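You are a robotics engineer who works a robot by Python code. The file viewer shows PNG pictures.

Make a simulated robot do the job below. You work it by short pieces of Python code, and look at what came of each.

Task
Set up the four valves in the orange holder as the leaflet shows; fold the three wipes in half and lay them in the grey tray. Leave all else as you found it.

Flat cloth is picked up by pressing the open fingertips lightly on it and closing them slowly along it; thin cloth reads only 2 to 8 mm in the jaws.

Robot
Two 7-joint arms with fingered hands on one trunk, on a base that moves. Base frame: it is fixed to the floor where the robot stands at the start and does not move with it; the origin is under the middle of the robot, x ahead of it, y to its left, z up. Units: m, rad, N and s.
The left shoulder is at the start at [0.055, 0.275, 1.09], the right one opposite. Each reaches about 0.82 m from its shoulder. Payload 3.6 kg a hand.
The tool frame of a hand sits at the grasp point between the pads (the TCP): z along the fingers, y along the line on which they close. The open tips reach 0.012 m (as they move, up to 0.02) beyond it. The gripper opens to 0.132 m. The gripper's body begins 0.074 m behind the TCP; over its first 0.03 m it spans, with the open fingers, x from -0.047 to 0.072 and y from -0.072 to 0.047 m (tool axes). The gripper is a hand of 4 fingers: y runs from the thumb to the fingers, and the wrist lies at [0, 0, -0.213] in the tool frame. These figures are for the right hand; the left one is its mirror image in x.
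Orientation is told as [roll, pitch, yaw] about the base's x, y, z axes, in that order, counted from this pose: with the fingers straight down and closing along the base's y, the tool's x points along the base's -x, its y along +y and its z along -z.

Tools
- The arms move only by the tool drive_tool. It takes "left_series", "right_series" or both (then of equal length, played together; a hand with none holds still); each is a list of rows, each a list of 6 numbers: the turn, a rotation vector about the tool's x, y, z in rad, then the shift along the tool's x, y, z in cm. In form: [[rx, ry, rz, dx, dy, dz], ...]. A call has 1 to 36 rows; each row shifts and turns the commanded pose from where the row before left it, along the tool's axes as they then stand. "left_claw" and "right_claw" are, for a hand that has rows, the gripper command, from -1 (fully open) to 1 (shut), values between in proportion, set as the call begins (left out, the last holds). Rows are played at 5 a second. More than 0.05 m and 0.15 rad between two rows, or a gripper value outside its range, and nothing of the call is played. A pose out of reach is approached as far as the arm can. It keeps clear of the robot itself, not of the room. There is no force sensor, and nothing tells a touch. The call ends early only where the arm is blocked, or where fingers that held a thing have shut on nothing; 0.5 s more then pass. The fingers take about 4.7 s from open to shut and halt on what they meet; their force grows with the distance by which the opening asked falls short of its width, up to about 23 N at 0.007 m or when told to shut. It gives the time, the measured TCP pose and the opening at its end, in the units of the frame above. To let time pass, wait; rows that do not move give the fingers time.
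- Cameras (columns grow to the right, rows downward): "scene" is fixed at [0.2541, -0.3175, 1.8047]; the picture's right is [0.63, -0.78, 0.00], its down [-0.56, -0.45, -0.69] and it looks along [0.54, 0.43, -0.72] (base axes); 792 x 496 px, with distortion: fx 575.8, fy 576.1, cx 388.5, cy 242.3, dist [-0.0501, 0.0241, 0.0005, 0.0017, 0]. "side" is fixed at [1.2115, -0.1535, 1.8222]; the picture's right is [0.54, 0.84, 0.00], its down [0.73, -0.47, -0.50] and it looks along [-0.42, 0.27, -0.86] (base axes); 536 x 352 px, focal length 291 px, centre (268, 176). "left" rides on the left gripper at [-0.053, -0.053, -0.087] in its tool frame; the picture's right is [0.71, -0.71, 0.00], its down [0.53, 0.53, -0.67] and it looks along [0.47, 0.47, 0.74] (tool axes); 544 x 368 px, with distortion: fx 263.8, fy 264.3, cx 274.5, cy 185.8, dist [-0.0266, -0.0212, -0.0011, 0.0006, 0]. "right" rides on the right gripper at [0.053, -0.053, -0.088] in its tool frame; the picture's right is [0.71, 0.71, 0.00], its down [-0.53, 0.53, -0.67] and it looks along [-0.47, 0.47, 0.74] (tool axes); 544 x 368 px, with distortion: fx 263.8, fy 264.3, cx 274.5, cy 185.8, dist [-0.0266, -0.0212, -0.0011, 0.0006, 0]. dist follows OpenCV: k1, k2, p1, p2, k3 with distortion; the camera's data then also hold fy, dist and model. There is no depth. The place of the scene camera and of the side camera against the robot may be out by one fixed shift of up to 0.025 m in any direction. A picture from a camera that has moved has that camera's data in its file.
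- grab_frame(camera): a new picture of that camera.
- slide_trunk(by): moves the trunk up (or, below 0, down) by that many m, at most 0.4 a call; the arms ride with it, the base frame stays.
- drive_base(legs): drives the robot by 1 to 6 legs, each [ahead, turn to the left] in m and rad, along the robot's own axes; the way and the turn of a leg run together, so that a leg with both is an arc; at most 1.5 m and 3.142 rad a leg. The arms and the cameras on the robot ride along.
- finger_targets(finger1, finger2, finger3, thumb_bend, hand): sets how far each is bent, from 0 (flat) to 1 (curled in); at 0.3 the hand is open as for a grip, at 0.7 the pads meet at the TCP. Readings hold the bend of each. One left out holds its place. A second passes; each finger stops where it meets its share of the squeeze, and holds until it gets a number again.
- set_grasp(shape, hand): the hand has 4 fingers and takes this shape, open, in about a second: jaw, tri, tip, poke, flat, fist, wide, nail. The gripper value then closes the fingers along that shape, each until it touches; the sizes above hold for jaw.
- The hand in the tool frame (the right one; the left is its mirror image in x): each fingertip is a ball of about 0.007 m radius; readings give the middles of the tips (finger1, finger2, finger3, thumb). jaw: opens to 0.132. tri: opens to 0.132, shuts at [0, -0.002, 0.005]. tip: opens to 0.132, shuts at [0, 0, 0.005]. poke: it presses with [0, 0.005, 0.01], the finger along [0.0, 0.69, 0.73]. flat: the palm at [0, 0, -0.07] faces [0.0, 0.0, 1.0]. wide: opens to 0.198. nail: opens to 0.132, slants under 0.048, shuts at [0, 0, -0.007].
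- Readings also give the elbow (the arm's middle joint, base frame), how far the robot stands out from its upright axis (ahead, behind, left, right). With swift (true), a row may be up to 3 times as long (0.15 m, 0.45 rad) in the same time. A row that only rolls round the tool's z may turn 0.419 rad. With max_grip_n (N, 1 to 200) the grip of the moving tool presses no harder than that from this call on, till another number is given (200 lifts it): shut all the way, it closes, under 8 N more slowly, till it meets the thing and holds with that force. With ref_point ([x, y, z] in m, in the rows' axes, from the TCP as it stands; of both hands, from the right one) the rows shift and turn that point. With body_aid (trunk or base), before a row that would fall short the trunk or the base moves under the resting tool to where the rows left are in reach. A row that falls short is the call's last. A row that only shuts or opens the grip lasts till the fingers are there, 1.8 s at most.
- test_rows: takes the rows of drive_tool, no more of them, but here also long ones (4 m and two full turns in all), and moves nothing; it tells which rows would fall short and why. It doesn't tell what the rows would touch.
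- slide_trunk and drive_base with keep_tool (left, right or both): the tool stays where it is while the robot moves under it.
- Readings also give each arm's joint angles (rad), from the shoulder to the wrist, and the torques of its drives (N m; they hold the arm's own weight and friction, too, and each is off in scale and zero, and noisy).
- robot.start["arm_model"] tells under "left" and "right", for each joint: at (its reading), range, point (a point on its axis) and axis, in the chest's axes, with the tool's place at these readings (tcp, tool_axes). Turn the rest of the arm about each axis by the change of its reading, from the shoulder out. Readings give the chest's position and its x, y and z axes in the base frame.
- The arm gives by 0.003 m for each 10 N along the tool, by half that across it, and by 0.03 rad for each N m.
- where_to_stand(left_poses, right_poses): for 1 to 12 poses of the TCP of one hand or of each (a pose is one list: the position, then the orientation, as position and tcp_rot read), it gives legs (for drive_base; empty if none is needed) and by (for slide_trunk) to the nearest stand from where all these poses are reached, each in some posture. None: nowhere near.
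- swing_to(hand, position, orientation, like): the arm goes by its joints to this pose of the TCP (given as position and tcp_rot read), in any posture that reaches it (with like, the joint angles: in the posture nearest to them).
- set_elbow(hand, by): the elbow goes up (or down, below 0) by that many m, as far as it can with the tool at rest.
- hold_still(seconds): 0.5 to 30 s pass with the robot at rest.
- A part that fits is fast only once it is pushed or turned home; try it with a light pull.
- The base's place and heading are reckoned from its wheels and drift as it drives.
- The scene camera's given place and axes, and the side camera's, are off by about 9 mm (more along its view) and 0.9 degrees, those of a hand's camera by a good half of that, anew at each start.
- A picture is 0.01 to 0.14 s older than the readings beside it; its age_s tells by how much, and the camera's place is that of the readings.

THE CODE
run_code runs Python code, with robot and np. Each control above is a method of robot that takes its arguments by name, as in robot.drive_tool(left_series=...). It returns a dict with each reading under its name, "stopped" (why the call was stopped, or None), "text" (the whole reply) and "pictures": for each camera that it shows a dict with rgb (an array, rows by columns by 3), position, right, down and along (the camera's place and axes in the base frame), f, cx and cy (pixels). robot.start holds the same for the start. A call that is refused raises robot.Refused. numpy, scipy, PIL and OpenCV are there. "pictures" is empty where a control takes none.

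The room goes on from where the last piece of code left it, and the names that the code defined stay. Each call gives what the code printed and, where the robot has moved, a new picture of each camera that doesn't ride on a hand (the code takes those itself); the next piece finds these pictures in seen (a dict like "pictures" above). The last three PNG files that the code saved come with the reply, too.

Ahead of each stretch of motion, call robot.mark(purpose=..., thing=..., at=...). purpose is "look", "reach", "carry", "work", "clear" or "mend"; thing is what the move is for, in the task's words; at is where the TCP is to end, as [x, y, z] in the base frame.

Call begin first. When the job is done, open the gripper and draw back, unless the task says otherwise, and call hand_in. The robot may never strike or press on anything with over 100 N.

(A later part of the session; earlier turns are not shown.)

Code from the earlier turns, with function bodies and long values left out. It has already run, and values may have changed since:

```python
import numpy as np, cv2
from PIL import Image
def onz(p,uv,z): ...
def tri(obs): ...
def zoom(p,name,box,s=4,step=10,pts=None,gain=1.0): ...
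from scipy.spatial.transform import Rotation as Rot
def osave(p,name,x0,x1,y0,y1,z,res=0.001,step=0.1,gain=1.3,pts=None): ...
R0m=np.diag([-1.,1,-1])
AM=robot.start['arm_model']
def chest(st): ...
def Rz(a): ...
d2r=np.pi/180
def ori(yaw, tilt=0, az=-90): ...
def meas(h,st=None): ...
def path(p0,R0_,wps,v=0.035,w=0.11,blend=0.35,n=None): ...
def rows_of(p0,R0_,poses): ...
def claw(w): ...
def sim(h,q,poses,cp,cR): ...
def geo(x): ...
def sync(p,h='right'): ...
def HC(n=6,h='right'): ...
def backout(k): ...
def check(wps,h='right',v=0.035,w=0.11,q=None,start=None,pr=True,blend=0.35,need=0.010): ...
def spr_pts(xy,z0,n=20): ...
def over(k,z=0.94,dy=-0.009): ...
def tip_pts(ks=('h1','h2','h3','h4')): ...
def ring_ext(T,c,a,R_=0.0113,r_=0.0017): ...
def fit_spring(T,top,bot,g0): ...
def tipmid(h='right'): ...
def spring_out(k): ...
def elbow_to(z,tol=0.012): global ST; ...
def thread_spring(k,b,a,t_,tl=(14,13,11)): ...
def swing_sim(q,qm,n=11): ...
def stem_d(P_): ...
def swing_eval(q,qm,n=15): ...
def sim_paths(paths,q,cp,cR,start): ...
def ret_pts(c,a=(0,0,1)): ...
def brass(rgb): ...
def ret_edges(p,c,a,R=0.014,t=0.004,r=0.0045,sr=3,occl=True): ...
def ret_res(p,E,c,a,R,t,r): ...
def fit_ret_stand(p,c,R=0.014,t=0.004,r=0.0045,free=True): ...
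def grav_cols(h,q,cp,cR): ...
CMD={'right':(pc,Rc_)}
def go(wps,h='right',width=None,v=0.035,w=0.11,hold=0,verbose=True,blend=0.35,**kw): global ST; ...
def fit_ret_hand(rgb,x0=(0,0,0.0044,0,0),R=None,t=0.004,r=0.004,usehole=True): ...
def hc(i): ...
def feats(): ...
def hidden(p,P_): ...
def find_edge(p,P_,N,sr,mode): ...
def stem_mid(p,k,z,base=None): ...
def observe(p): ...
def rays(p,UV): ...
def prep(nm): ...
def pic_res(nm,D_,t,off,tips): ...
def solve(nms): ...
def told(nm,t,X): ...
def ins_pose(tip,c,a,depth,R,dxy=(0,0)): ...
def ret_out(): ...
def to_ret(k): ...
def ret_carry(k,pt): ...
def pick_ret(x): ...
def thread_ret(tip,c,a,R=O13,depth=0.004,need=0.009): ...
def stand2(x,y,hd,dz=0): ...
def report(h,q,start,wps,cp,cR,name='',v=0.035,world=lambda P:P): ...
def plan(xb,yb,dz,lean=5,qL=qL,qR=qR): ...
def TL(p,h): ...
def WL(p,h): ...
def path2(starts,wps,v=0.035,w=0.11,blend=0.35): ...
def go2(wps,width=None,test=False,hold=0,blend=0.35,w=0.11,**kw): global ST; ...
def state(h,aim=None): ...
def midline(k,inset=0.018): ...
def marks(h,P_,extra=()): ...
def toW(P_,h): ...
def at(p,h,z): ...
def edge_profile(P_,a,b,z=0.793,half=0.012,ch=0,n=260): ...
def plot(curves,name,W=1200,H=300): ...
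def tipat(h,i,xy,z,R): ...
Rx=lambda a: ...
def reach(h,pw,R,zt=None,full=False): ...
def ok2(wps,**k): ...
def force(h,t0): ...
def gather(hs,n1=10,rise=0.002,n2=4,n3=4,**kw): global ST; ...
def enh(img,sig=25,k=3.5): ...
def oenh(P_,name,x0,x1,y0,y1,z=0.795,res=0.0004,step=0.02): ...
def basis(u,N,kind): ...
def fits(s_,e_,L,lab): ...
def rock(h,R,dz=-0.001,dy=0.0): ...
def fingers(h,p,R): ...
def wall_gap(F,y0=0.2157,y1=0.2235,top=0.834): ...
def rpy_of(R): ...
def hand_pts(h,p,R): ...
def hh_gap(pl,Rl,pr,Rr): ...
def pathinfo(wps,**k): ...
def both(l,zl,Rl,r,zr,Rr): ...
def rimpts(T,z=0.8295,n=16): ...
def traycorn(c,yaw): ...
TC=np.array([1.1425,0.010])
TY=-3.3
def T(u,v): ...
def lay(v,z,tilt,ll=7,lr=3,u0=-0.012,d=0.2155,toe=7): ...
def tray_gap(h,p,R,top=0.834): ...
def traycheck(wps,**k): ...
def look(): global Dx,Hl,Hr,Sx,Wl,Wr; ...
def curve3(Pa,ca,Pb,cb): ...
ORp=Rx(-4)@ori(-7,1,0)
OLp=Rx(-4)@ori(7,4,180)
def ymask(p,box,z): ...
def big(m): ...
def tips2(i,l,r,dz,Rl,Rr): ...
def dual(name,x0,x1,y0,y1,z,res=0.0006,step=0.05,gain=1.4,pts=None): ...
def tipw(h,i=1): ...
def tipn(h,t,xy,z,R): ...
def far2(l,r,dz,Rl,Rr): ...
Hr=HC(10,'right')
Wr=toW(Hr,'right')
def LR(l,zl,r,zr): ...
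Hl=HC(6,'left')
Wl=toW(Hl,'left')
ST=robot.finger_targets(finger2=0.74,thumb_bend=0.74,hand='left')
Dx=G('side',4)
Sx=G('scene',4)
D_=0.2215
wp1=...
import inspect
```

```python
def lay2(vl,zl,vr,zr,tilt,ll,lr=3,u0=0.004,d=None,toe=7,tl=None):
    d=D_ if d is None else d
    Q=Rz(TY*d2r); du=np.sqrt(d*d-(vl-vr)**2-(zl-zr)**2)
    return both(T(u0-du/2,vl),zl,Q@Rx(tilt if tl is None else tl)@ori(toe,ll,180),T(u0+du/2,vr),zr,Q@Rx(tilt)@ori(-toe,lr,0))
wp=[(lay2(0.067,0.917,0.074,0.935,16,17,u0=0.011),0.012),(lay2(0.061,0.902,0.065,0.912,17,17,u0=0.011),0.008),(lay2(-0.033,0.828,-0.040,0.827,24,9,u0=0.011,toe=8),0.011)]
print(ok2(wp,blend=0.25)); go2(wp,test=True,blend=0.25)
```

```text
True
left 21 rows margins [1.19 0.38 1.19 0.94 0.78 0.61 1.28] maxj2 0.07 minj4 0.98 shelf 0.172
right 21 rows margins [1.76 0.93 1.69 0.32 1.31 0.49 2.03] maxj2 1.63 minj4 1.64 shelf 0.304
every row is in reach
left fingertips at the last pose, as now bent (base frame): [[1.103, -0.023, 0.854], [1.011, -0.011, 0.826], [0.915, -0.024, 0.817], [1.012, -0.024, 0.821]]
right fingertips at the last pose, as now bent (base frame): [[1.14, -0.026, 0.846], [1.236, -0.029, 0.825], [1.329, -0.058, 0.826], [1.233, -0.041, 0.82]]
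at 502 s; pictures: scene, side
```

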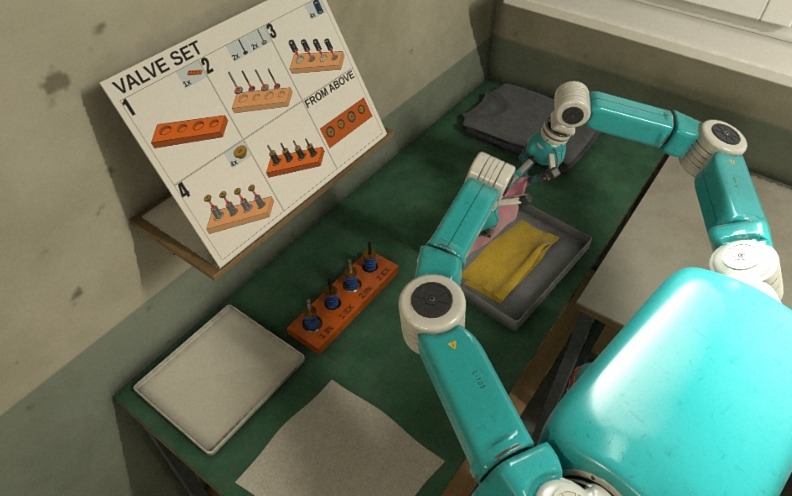

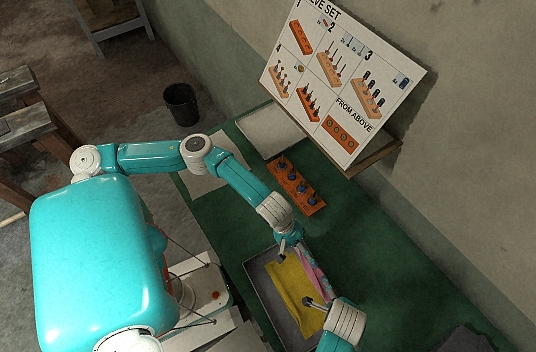

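```python
traycheck(wp,blend=0.25); P=pathinfo(wp,blend=0.25)
for h in ('left','right'):
    p,R=P[h][-1]; F=fingers(h,np.r_[WL(p,h)[:2],p[2]],R)
    print(h,{k:np.round(v[0][[0,6,12]],3).tolist() for k,v in F.items() if k in('thumb','outer')})
```

```text
left [0.094, 0.085, 0.072, 0.062, 0.057, 0.053, 0.049, 0.045, 0.041, 0.038, 0.034, 0.031, 0.029, 0.027, 0.026, 0.025, 0.025, 0.024, 0.021, 0.017, 0.015] ('thumb', 0.015)
right [0.105, 0.101, 0.097, 0.092, 0.086, 0.079, 0.073, 0.067, 0.061, 0.055, 0.05, 0.045, 0.04, 0.036, 0.033, 0.03, 0.028, 0.026, 0.018, 0.01, 0.008] ('thumb', 0.008)
21 rows; dist [0.221 0.221 0.221 0.222 0.222 0.222 0.222 0.222 0.222 0.222 0.221 0.221 0.221 0.221 0.221 0.221 0.221 0.221 0.221 0.221 0.222] 
 gap [0.022, 0.022, 0.023, 0.023, 0.023, 0.024, 0.024, 0.023, 0.023, 0.022, 0.022, 0.021, 0.021, 0.021, 0.02, 0.02, 0.02, 0.019, 0.019, 0.019, 0.019]
left {'outer': [[0.946, -0.022, 0.817], [0.947, -0.029, 0.835], [0.959, -0.037, 0.857]], 'thumb': [[1.042, -0.021, 0.823], [1.041, -0.038, 0.83], [1.038, -0.066, 0.846]]}
right {'outer': [[1.357, -0.057, 0.826], [1.353, -0.064, 0.844], [1.338, -0.07, 0.864]], 'thumb': [[1.26, -0.041, 0.82], [1.258, -0.058, 0.828], [1.255, -0.086, 0.845]]}
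at 502 s; pictures: none, as the robot has not moved
```

```python
wp=[(lay2(0.068,0.917,0.076,0.935,16,17,u0=0.011),0.012),(lay2(0.062,0.902,0.067,0.912,17,17,u0=0.011),0.008),(lay2(-0.033,0.826,-0.038,0.826,22,9,u0=0.011,toe=8,tl=24),0.011)]
assert ok2(wp,blend=0.25)
robot.mark(purpose='carry',thing='pink wipe',at=wp[-1][0]['right'][0].tolist())
go2(wp,blend=0.25)
look()
zoom(Sx,'s.png',(420,140,640,340),s=4,step=20,gain=1.3)
zoom(Dx,'d.png',(230,210,380,350),s=7,step=10,gain=1.4)
Image.fromarray(np.hstack([np.clip(Hl['rgb']*1.3,0,255).astype(np.uint8),np.clip(Hr['rgb']*1.3,0,255).astype(np.uint8)])).resize((1632,552)).save('h.png')
```

```text
21 rows; t 509.3 None
  left err mm [-0.2 -0.6 -0.7] pos [ 1.0106 -0.0202  0.8253] w 0.0817 tips y [ 0.0087 -0.0052] z [-0.0092  0.0051 -0.0091  0.0036] tau [12.69, 3.38, 6.41, 0.04, -0.57, 0.2] q [ 1.66 -0.01 -1.4   1.36 -2.07  1.37 -1.21]
  right err mm [-0.6  2.8  0.1] pos [ 1.2341 -0.0354  0.8261] w 0.0826 tips y [ 0.0082 -0.0063] z [-0.0104  0.0046 -0.0097  0.005 ] tau [6.32, 7.85, 4.83, 0.72, 0.08, 0.24] q [ 0.74  1.6  -0.85  2.16  1.28 -1.03  0.93]
at 509 s; pictures: scene, side, s.png, d.png, h.png
```

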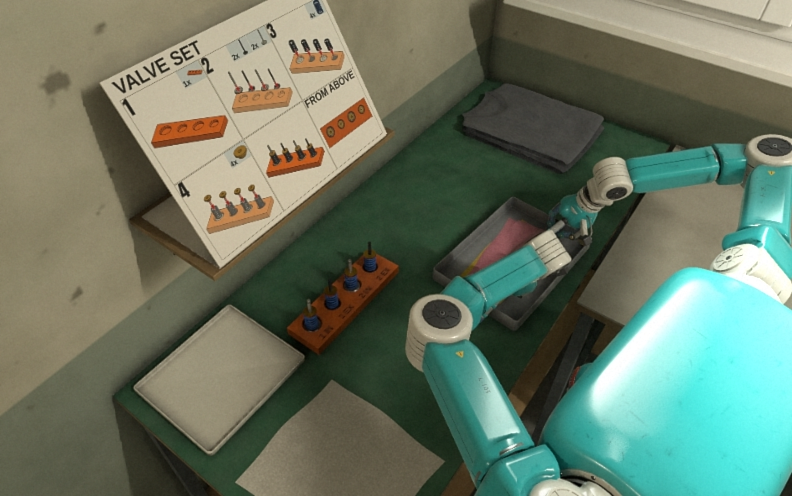

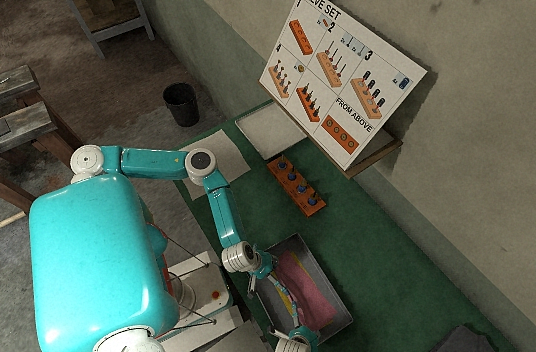

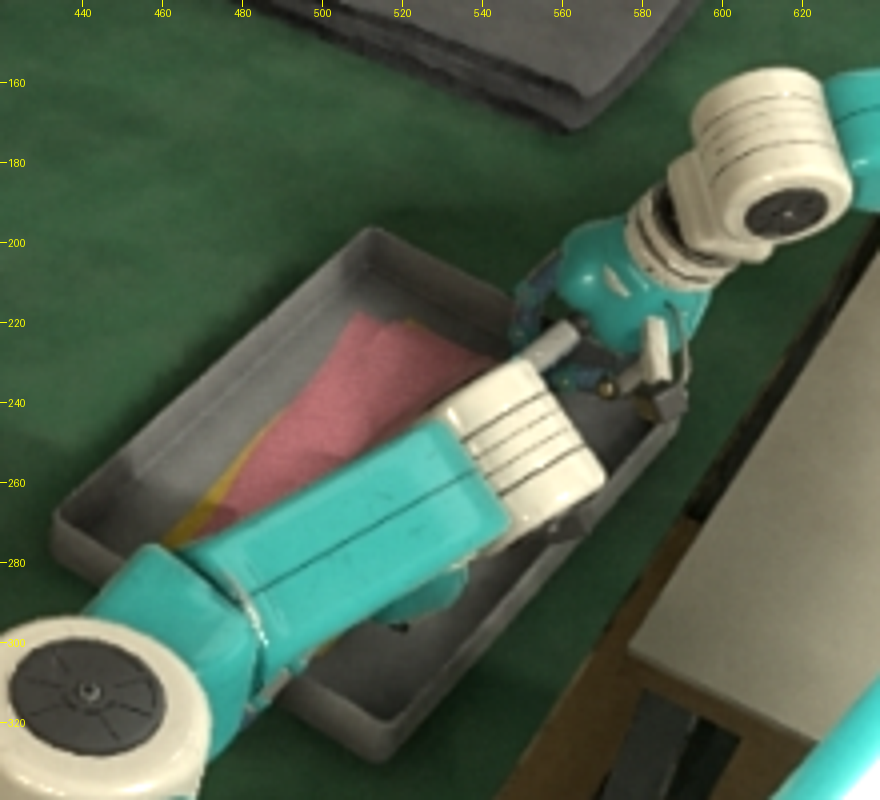

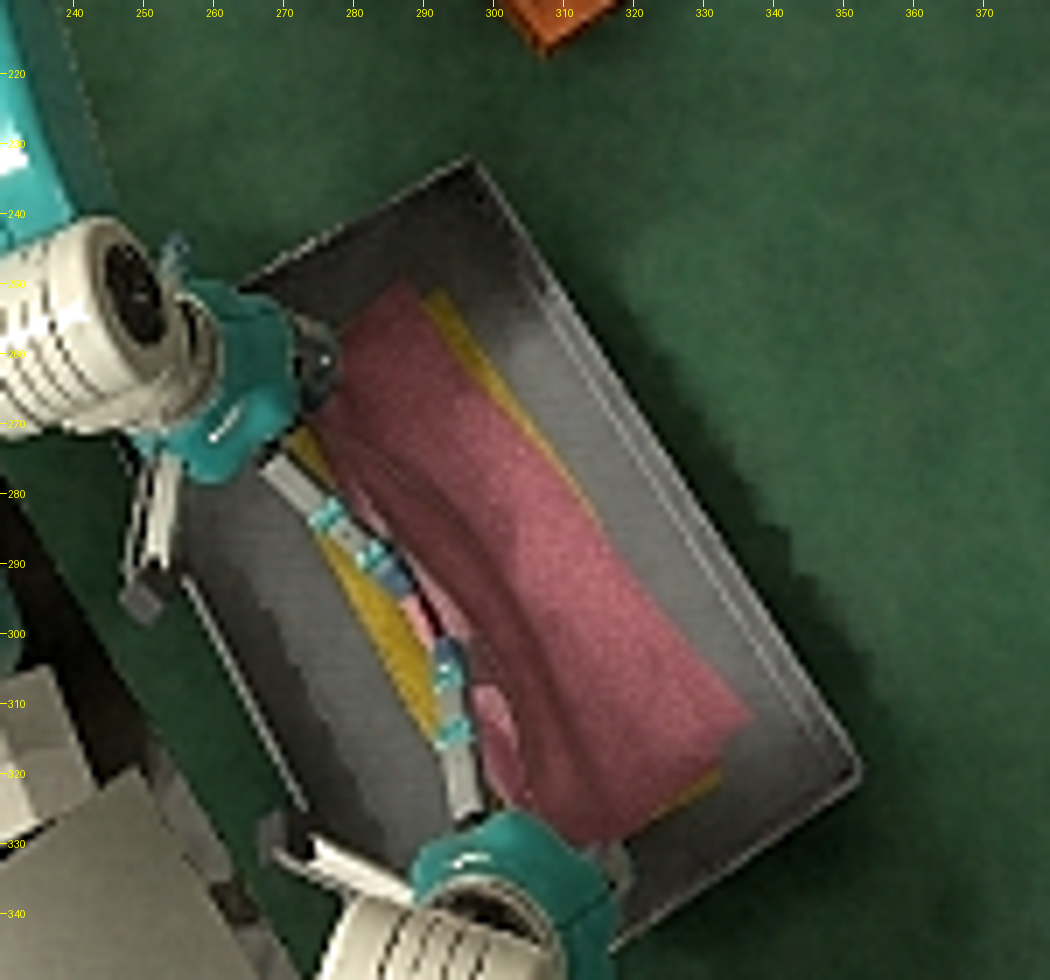

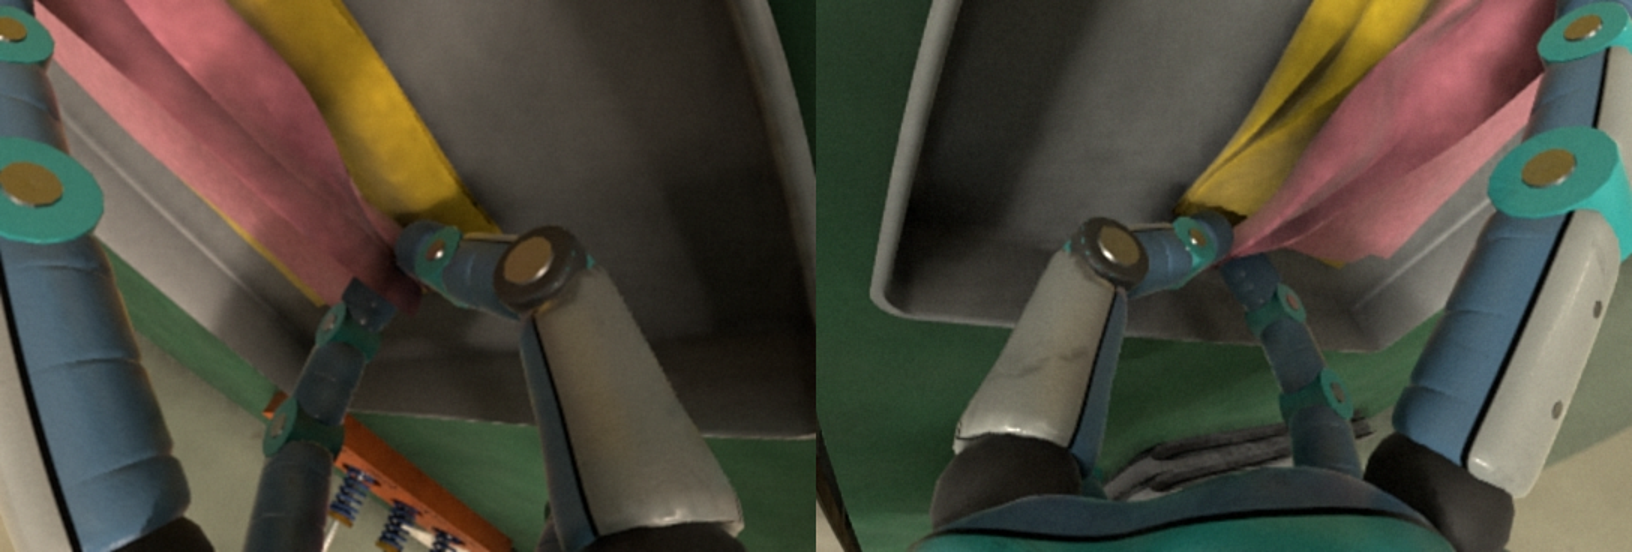

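```python
osave(Dx,'o.png',0.96,1.33,-0.12,0.14,0.805,0.0004,0.05,1.7)
zoom(Hl,'hl.png',(0,0,330,240),s=3.5,step=20,gain=1.7)
zoom(Hr,'hr.png',(214,0,544,240),s=3.5,step=20,gain=1.7)
```

```text
at 509 s; pictures: o.png, hl.png, hr.png
```

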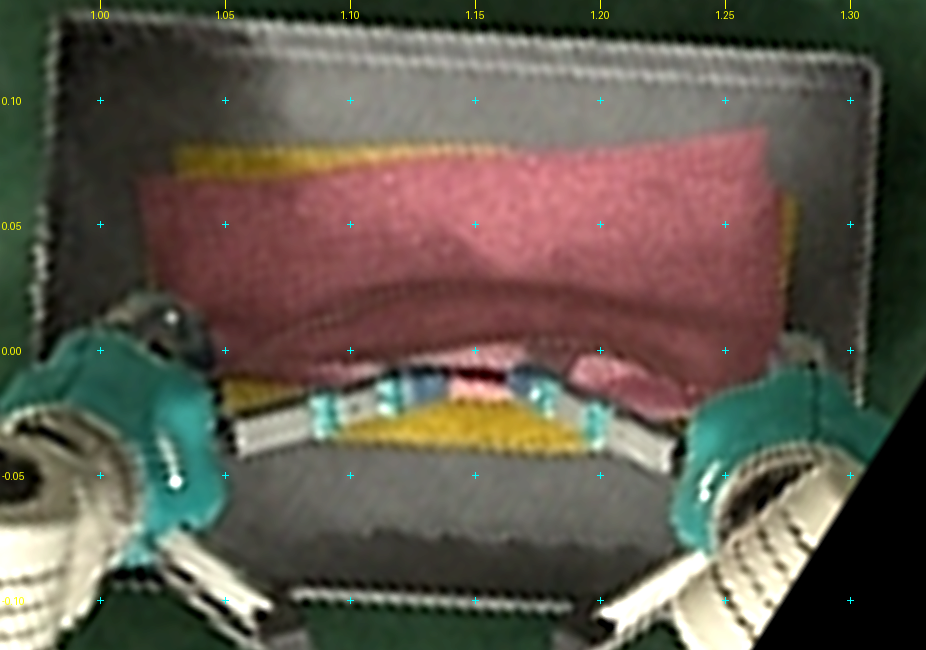

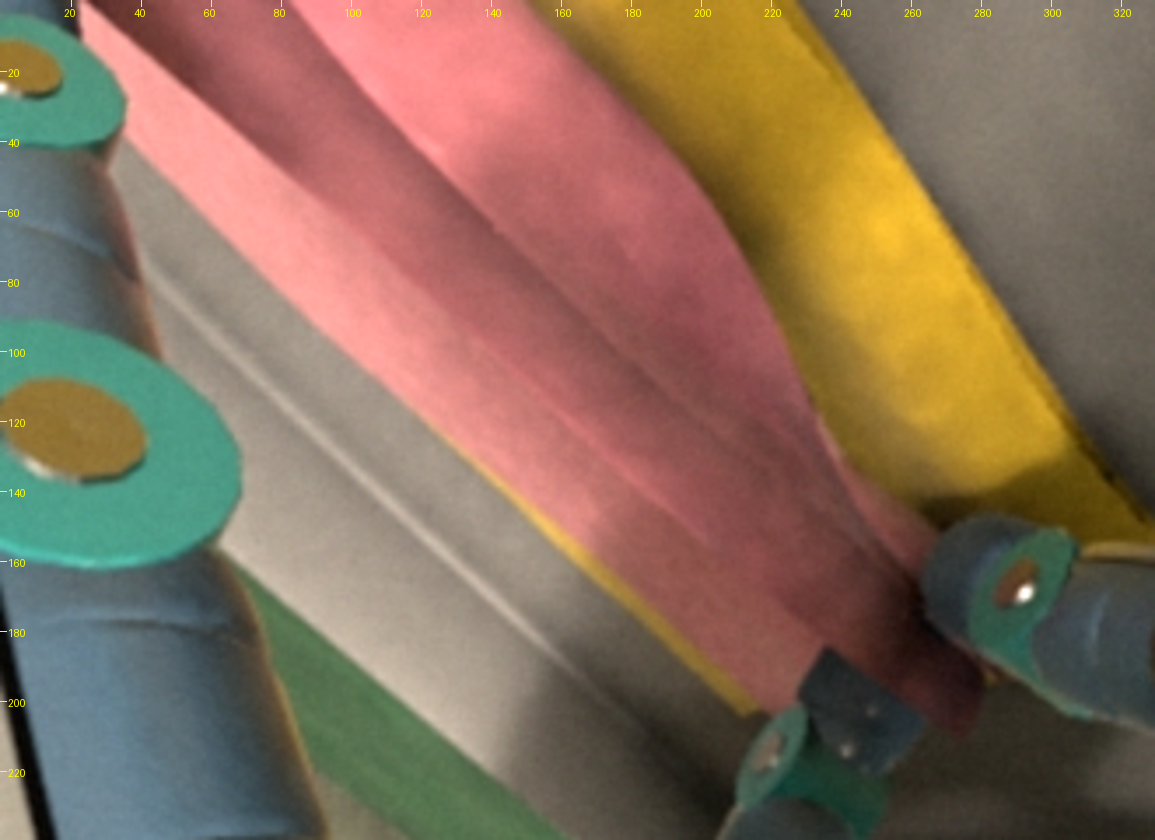

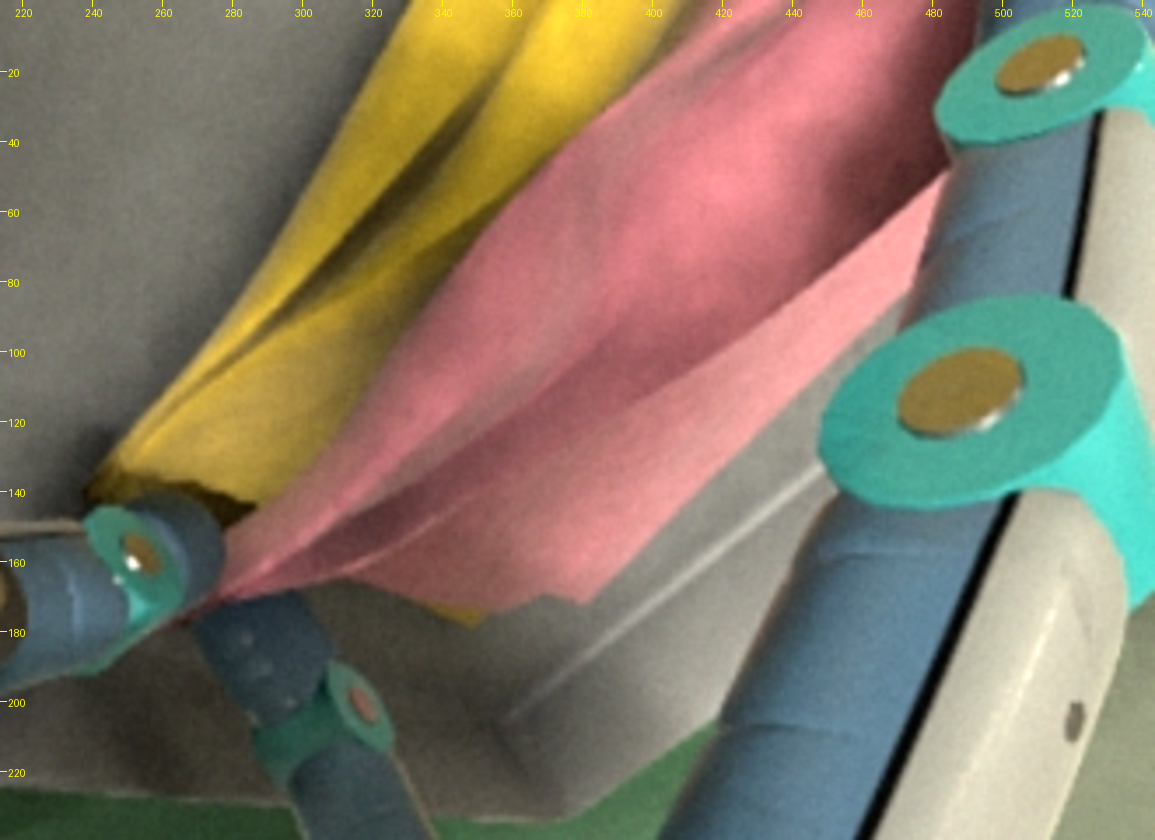

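```python
wp=[(lay2(-0.035,0.826,-0.038,0.826,22,9,u0=0.011,toe=8,tl=24,d=0.2265),0.002)]
assert ok2(wp,blend=0.15)
robot.mark(purpose='work',thing='pink wipe',at=wp[-1][0]['right'][0].tolist())
go2(wp,blend=0.15)
look()
osave(Dx,'o.png',0.96,1.33,-0.12,0.14,0.805,0.0004,0.05,1.7)
zoom(Hl,'hl.png',(0,0,330,240),s=3,step=20,gain=1.7)
zoom(Hr,'hr.png',(214,0,544,240),s=3,step=20,gain=1.7)
print(np.linalg.norm(WL(meas('left')[0],'left')-WL(meas('right')[0],'right')))
```

```text
3 rows; t 510.4 None
  left err mm [ 0.4 -0.6 -0.4] pos [ 1.0086 -0.0221  0.8256] w 0.0817 tips y [ 0.0087 -0.0052] z [-0.0092  0.0051 -0.0091  0.0036] tau [12.93, 3.48, 6.94, 0.73, -0.49, 0.18] q [ 1.66 -0.01 -1.4   1.37 -2.07  1.38 -1.2 ]
  right err mm [-0.3  2.8 -0.6] pos [ 1.237  -0.0356  0.8254] w 0.0826 tips y [ 0.0082 -0.0063] z [-0.0104  0.0046 -0.0097  0.005 ] tau [6.92, 8.15, 5.03, 0.83, -0.03, 0.18] q [ 0.74  1.61 -0.85  2.15  1.29 -1.02  0.92]
0.2254605204783036
at 511 s; pictures: scene, side, o.png, hl.png, hr.png
```

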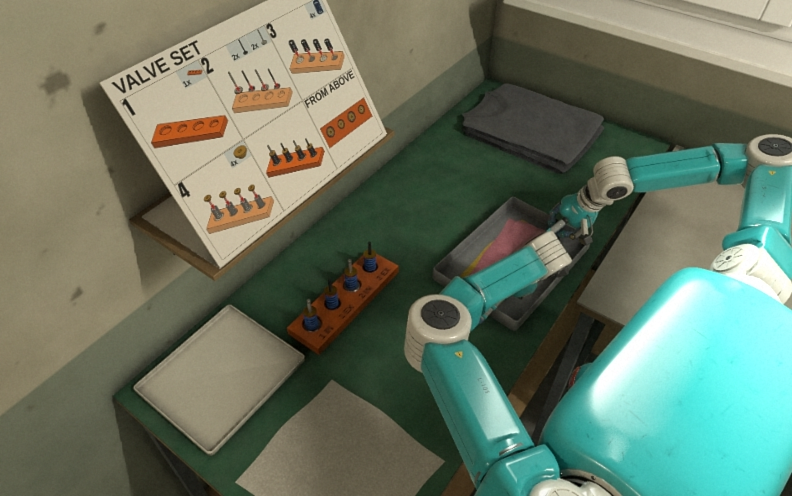

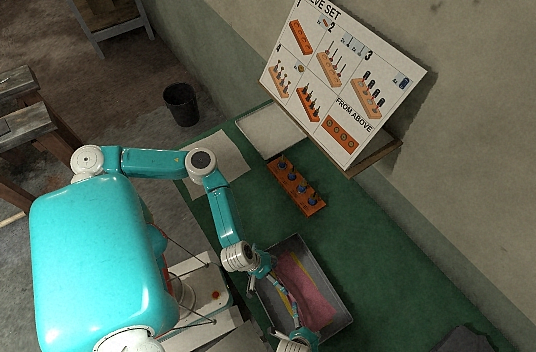

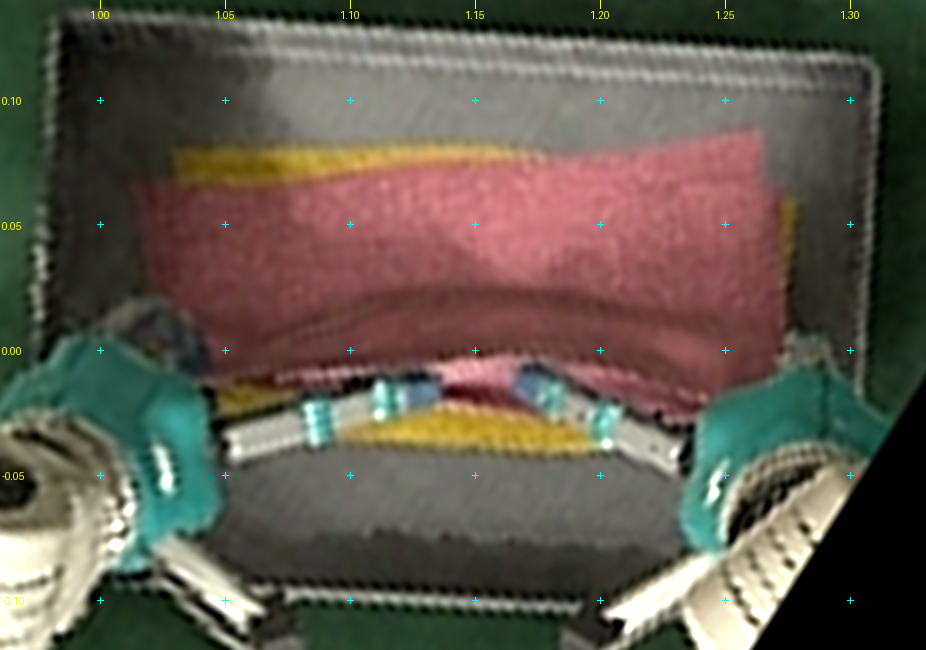

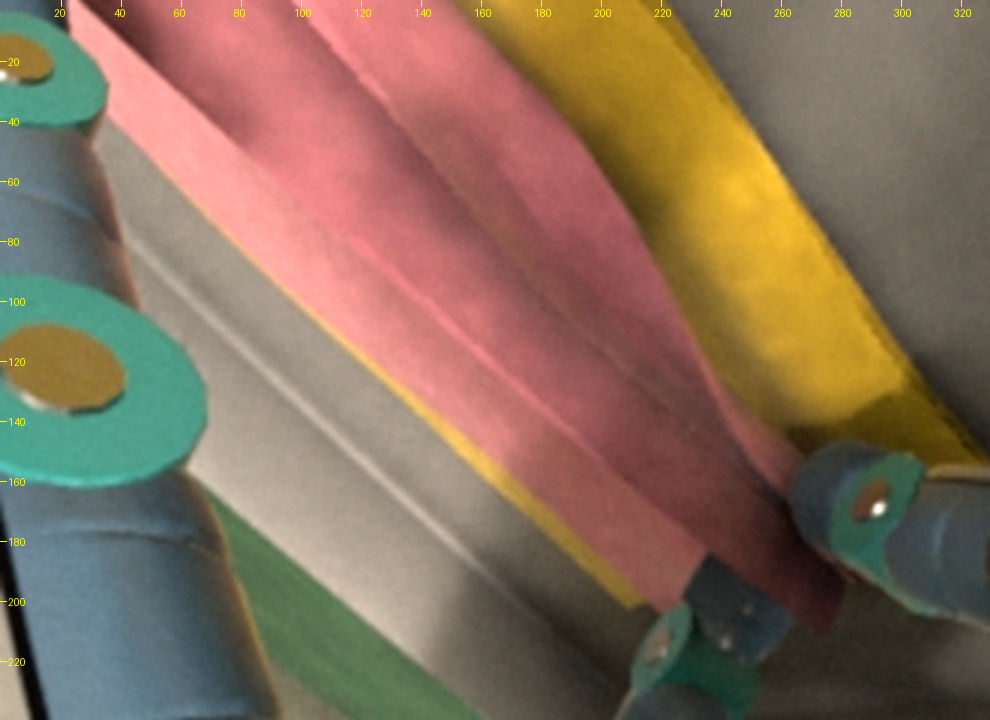

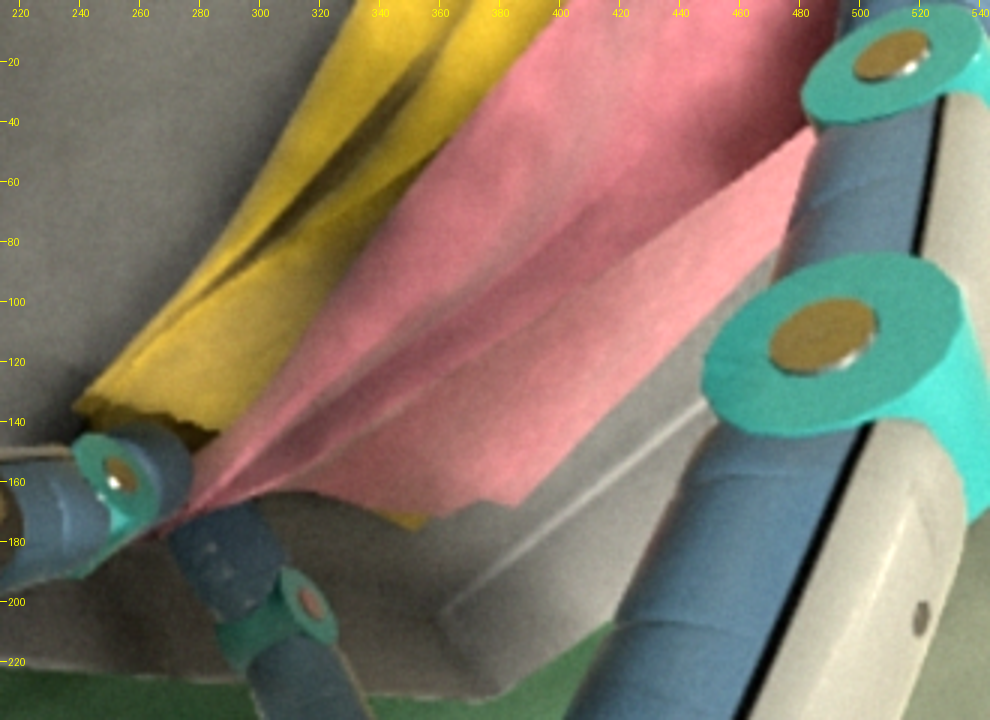

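```python
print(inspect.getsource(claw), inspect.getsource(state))
wp=[(lay2(-0.035,0.826,-0.038,0.826,21,9,u0=0.011,toe=8,tl=23,d=0.2255),0.0008),(lay2(-0.039,0.828,-0.039,0.828,10,9,u0=0.011,toe=8,tl=13,d=0.2275),0.003)]
print(ok2(wp,blend=0.2,w=0.04)); P=pathinfo(wp,blend=0.2,w=0.04)
import copy
sv={h:copy.deepcopy(ST[h+'_fingertips']) for h in ('left','right')}
for h in ('left','right'):
    g=[]
    for k,(p,R) in enumerate(P[h]):
        r=min(0.032,0.006+0.0028*(k+1)); ST[h+'_fingertips'][3]=[0,-r,0.005]; ST[h+'_fingertips'][1]=[0,r,0.005]
        g.append((tray_gap(h,p,R)[1],round(float((p+R@np.array([0,-r,0.005]))[2]),4)))
    ST[h+'_fingertips']=sv[h]; print(h,g)
```

```text
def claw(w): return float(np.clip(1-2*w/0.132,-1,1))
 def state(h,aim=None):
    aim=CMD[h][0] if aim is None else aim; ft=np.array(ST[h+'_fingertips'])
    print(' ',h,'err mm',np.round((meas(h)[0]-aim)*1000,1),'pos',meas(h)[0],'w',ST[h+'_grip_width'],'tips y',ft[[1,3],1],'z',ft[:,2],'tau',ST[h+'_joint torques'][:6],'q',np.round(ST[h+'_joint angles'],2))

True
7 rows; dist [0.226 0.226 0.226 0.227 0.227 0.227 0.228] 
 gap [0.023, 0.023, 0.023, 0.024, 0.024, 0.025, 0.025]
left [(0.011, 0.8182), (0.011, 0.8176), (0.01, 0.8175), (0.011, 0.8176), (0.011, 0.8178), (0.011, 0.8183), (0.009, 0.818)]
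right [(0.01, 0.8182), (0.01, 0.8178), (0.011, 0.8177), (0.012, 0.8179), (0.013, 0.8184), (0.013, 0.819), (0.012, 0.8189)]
at 511 s; pictures: scene, side
```

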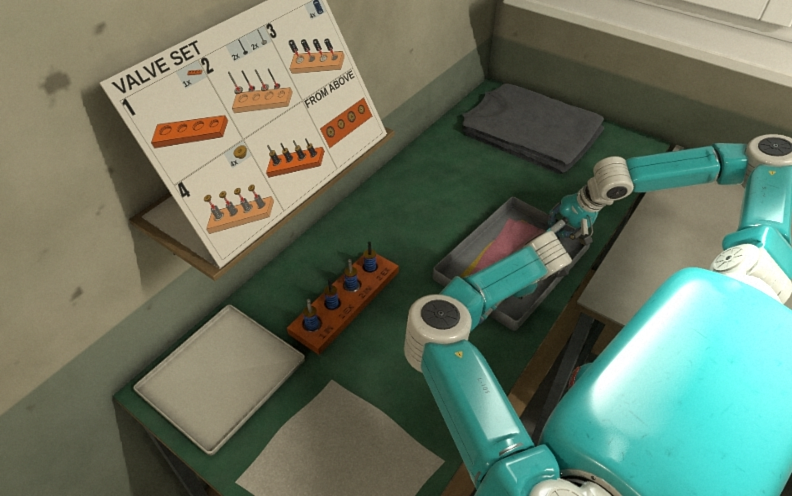

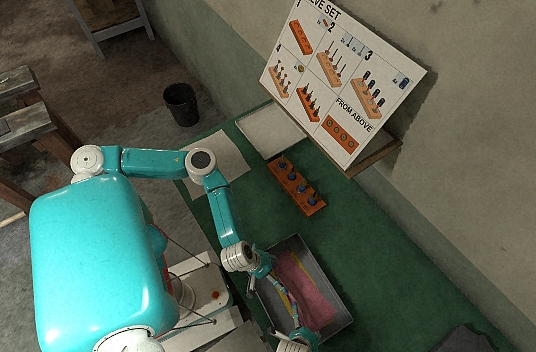

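```python
wp=[(lay2(-0.035,0.826,-0.038,0.826,21,9,u0=0.011,toe=8,tl=23,d=0.2255),0.0008),(lay2(-0.039,0.828,-0.039,0.828,10,9,u0=0.011,toe=8,tl=13,d=0.2265),0.003)]
assert ok2(wp,blend=0.2,w=0.04)
robot.mark(purpose='clear',thing='pink wipe',at=wp[-1][0]['right'][0].tolist())
go2(wp,blend=0.2,w=0.04,width=0.048,hold=2)
look()
osave(Dx,'o.png',0.96,1.33,-0.12,0.14,0.805,0.0004,0.05,1.7)
zoom(Hl,'hl.png',(0,0,400,280),s=2.6,step=20,gain=1.7)
zoom(Hr,'hr.png',(144,0,544,280),s=2.6,step=20,gain=1.7)
```

```text
7 rows; t 512.4 None
  left err mm [-0.1 -0.2  0.4] pos [ 1.0079 -0.0257  0.8284] w 0.0497 tips y [ 0.031  -0.0309] z [-0.0092  0.0053 -0.0091  0.0046] tau [13.72, 3.1, 6.59, 1.19, -0.54, 0.17] q [ 1.63 -0.01 -1.31  1.26 -1.9   1.38 -1.35]
  right err mm [-0.7  2.5 -0.3] pos [ 1.2365 -0.0369  0.8277] w 0.0476 tips y [ 0.0316 -0.0311] z [-0.0104  0.0047 -0.0097  0.005 ] tau [7.72, 7.15, 5.17, 1.25, 0.04, 0.1] q [ 0.85  1.5  -0.87  2.02  1.48 -1.26  0.81]
at 513 s; pictures: scene, side, o.png, hl.png, hr.png
```

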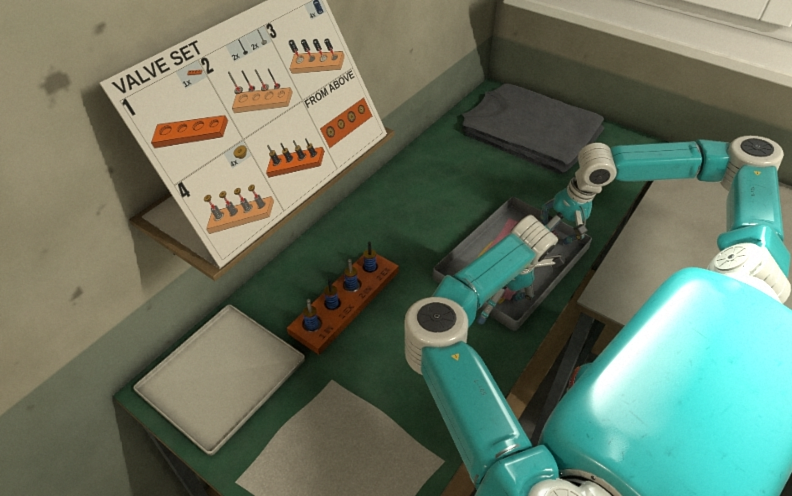

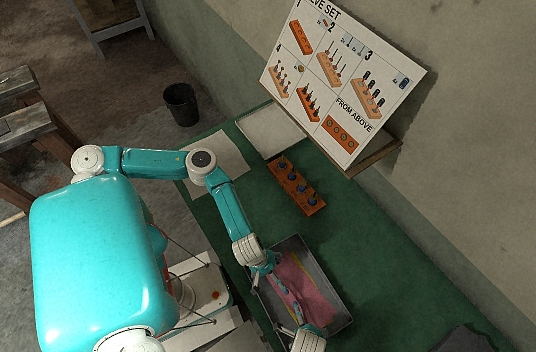

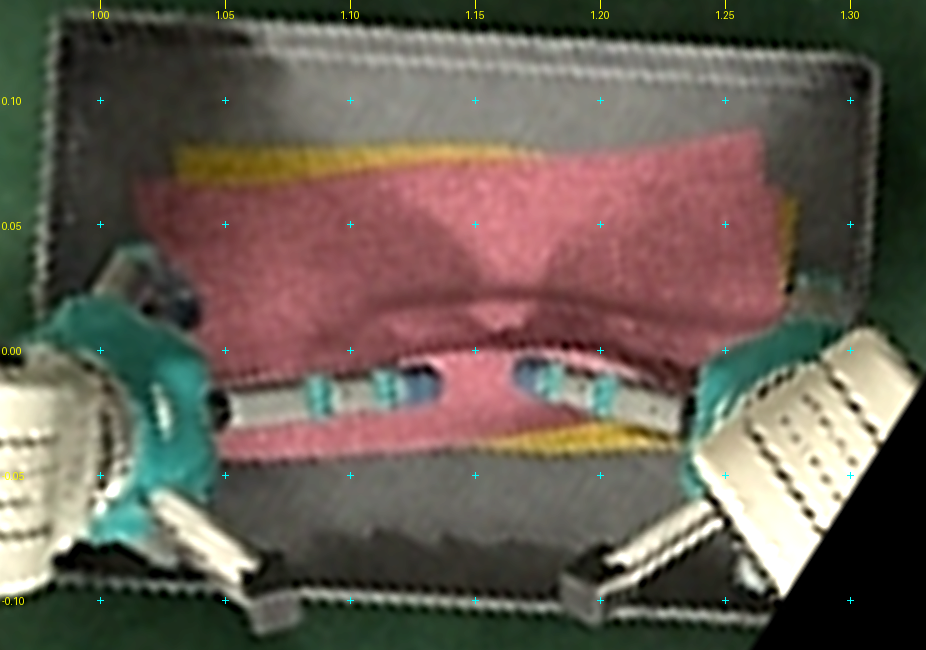

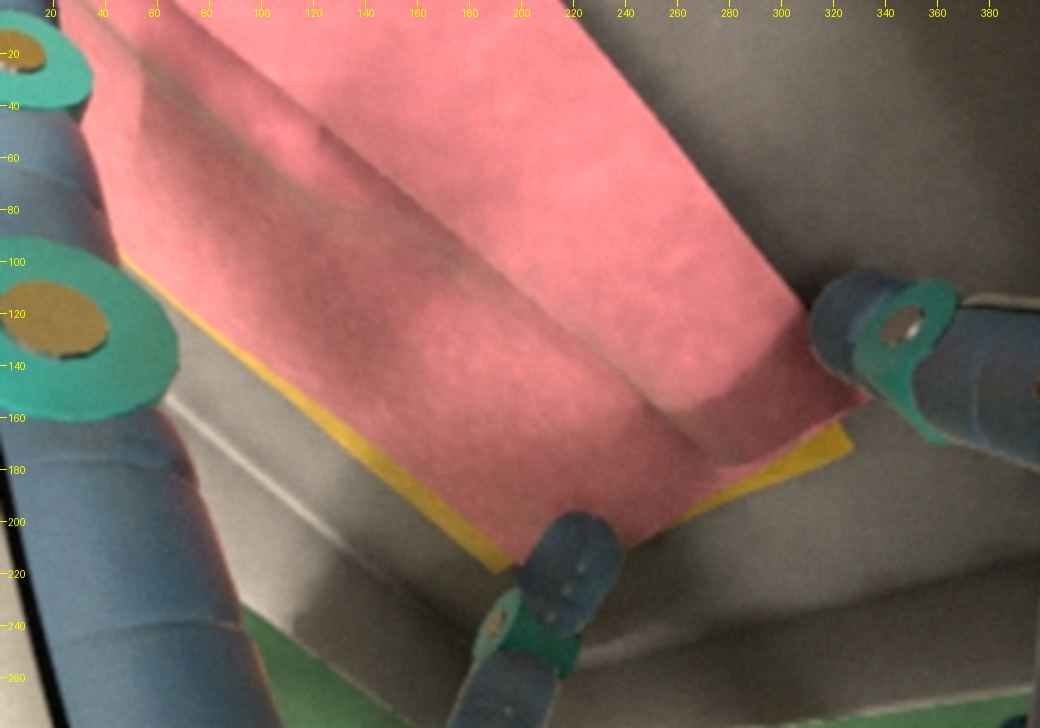

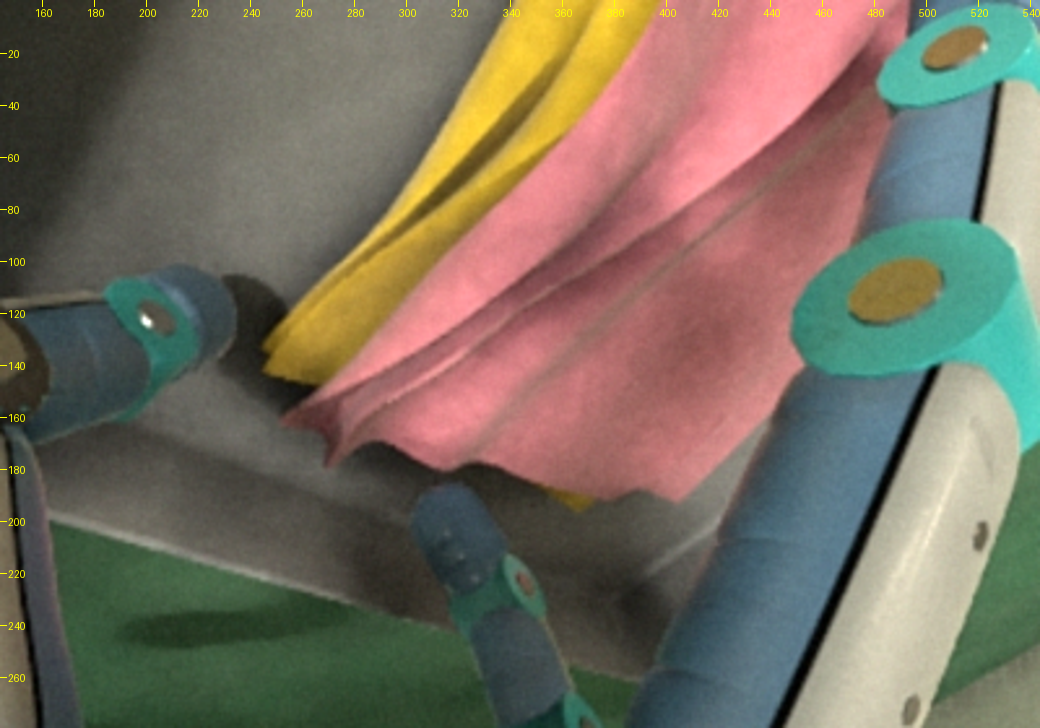

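```python
dual('o.png',0.36,0.80,-0.19,0.22,0.794,res=0.0008)
```

```text
at 513 s; pictures: o.png
```

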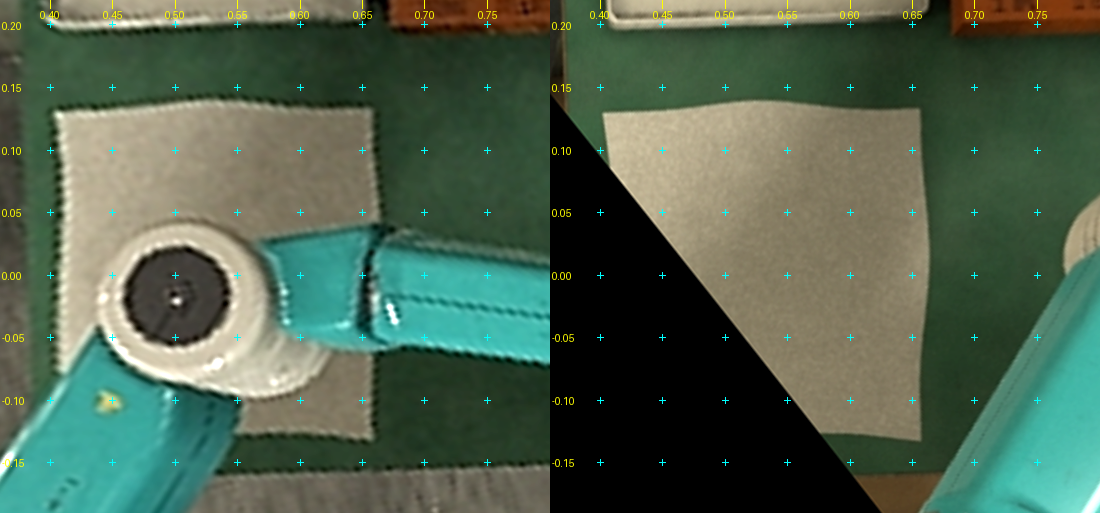

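```python
print(Rot.from_matrix(OLp@R0m.T).as_euler('xyz',degrees=True),Rot.from_matrix(ORp@R0m.T).as_euler('xyz',degrees=True))
cp,cR=chest(ST)
for xr in (0.76,0.80,0.84,0.88):
    Rl=Rx(-4)@ori(6,2,180); Rr=Rx(-4)@ori(-6,2,0)
    for h,x,R in (('left',xr-0.226,Rl),('right',xr,Rr)):
        poses=path(*CMD[h],[(at([x+0.05,0.03,0.8],h,0.88),R),(at([x,0.045,0.8],h,0.811),R),(at([x,-0.01,0.8],h,0.811),R),(at([x,-0.01,0.8],h,0.96),R)],0.04,0.14)
        qs=np.array(sim(h,ST[h+'_joint angles'],poses,cp,cR)); lim=np.array(AM[h]['range'])
        t=robot.test_rows(**{h+'_series':rows_of(*CMD[h],poses)})['text'].split('\n')[0]
        print(xr,h,np.round(np.minimum(qs-lim[:,0],lim[:,1]-qs).min(0),2),np.round(qs[-6],2),t[:120])
```

```text
[-4.4656 -3.4723  7.2752] [-4.0922  0.503  -7.0529]
0.76 left [1.34 0.41 1.25 0.35 0.96 0.37 0.95] [ 1.12  1.45 -1.16  2.13 -1.52  1.39 -2.  ] every row is in reach
0.76 right [1.24 0.4  1.4  0.45 1.3  0.19 1.53] [ 1.51  0.03 -1.15  1.21  1.41 -1.63  1.42] right hand would fall short: row 7, 8, 9, 10, 11, 12, 13, 15, 16, 17, 18, 19, 20, 21 (row 7: the arm would meet the othe
0.8 left [1.34 0.41 1.25 0.35 0.96 0.35 1.05] [ 1.17  1.34 -1.16  2.13 -1.54  1.43 -1.88] every row is in reach
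0.8 right [1.3  0.53 1.4  0.46 1.28 0.17 1.51] [ 1.46  0.16 -1.15  1.36  1.41 -1.65  1.44] right hand would fall short: row 7, 8, 9, 10, 11, 12, 14, 15, 16, 17, 18, 19, 20, 21 (row 7: the arm would meet the othe
0.84 left [1.34 0.41 1.25 0.36 0.96 0.33 1.15] [ 1.21  1.22 -1.17  2.12 -1.56  1.46 -1.77] every row is in reach
0.84 right [1.34 0.65 1.41 0.47 1.25 0.16 1.51] [ 1.42  0.28 -1.14  1.49  1.42 -1.66  1.44] right hand would fall short: row 6, 7, 8, 9, 10, 11, 14, 15, 16, 17, 18, 19 (row 6: the arm would meet the other arm; sh
0.88 left [1.34 0.41 1.25 0.4  0.96 0.32 1.23] [ 1.25  1.09 -1.18  2.08 -1.58  1.49 -1.68] every row is in reach
0.88 right [1.38 0.77 1.42 0.47 1.23 0.15 1.52] [ 1.38  0.39 -1.13  1.59  1.43 -1.67  1.42] right hand would fall short: row 6, 7, 8, 9, 10, 13, 14, 15, 16, 17, 18 (row 6: the arm would meet the other arm; short
at 513 s; pictures: scene, side
```

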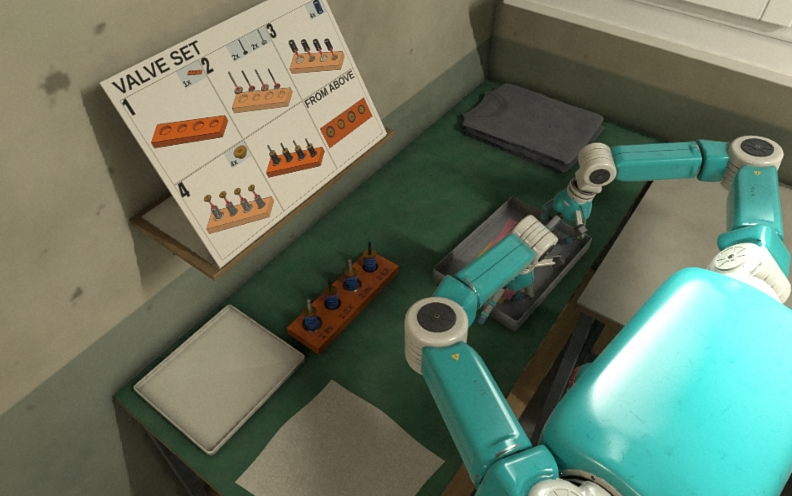

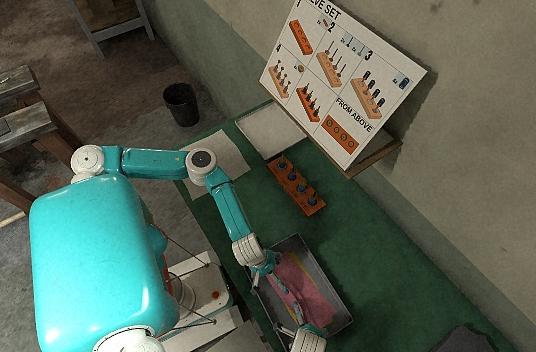

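```python
Q=Rz(TY*d2r)
Rs_=Q@Rx(16)@ori(-6,2,0)
thv=[0,-0.031,0.005]
Ld=ori(0,0)
pl,Rl_=CMD['left']; pr,Rr_=CMD['right']
wp=[({'left':(pl+[-0.004,0.004,0.05],Rl_),'right':(pr+[0,0.004,0.028],Rr_)},0.02),
    ({'left':(at([0.92,-0.01,0.8],'left',0.90),Rx(6)@ori(4,5,180)),'right':tipn('right',thv,T(0.095,-0.035),0.856,Rs_)},0.035),
    ({'left':(at([0.68,0.0,0.8],'left',0.875),Ld),'right':tipn('right',thv,T(0.085,0.012),0.852,Rs_)},0.035),
    ({'left':(at([0.643,0.0,0.8],'left',0.835),Ld),'right':tipn('right',thv,T(0.085,0.02),0.845,Rs_)},0.02)]
traycheck(wp); assert ok2(wp)
robot.mark(purpose='reach',thing='white wipe',at=wp[-1][0]['left'][0].tolist())
go2(wp,width={'left':0.118})
look()
osave(Dx,'o.png',0.96,1.33,-0.12,0.14,0.805,0.0004,0.05,1.7)
zoom(Sx,'s.png',(420,170,620,340),s=5,step=20,gain=1.5)
zoom(Hr,'hr.png',(0,0,544,368),s=2,step=20,gain=1.5)
```

```text
left [0.007, 0.012, 0.023, 0.037, 0.039, 0.039, 0.057, 0.074, 0.071, 0.079, 0.098, 0.123, 0.152, 0.181, 0.203, 0.216, 0.227, 0.233, 0.234] ('thumb', 0.007)
right [0.008, 0.011, 0.017, 0.024, 0.032, 0.04, 0.045, 0.043, 0.042, 0.04, 0.039, 0.038, 0.036, 0.035, 0.033, 0.031, 0.03, 0.029, 0.029] ('thumb', 0.008)
19 rows; t 516.6 None
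  left err mm [-0.4  0.3  0.7] pos [ 0.6123 -0.0054  0.8357] w 0.1178 tips y [ 0.0648 -0.0655] z [-0.0092  0.006  -0.0091  0.0061] tau [11.67, 4.48, 6.46, 0.89, -0.27, 0.27] q [ 1.23  1.11 -1.13  2.14 -1.65  1.54 -1.75]
  right err mm [-0.6  2.7 -0.2] pos [1.2054 0.0523 0.858 ] w 0.0476 tips y [ 0.0316 -0.0311] z [-0.0104  0.0047 -0.0097  0.005 ] tau [10.75, 5.79, 4.82, 0.81, 0.03, 0.13] q [ 1.06  1.27 -0.91  1.81  1.37 -1.36  0.81]
at 517 s; pictures: scene, side, o.png, s.png, hr.png
```

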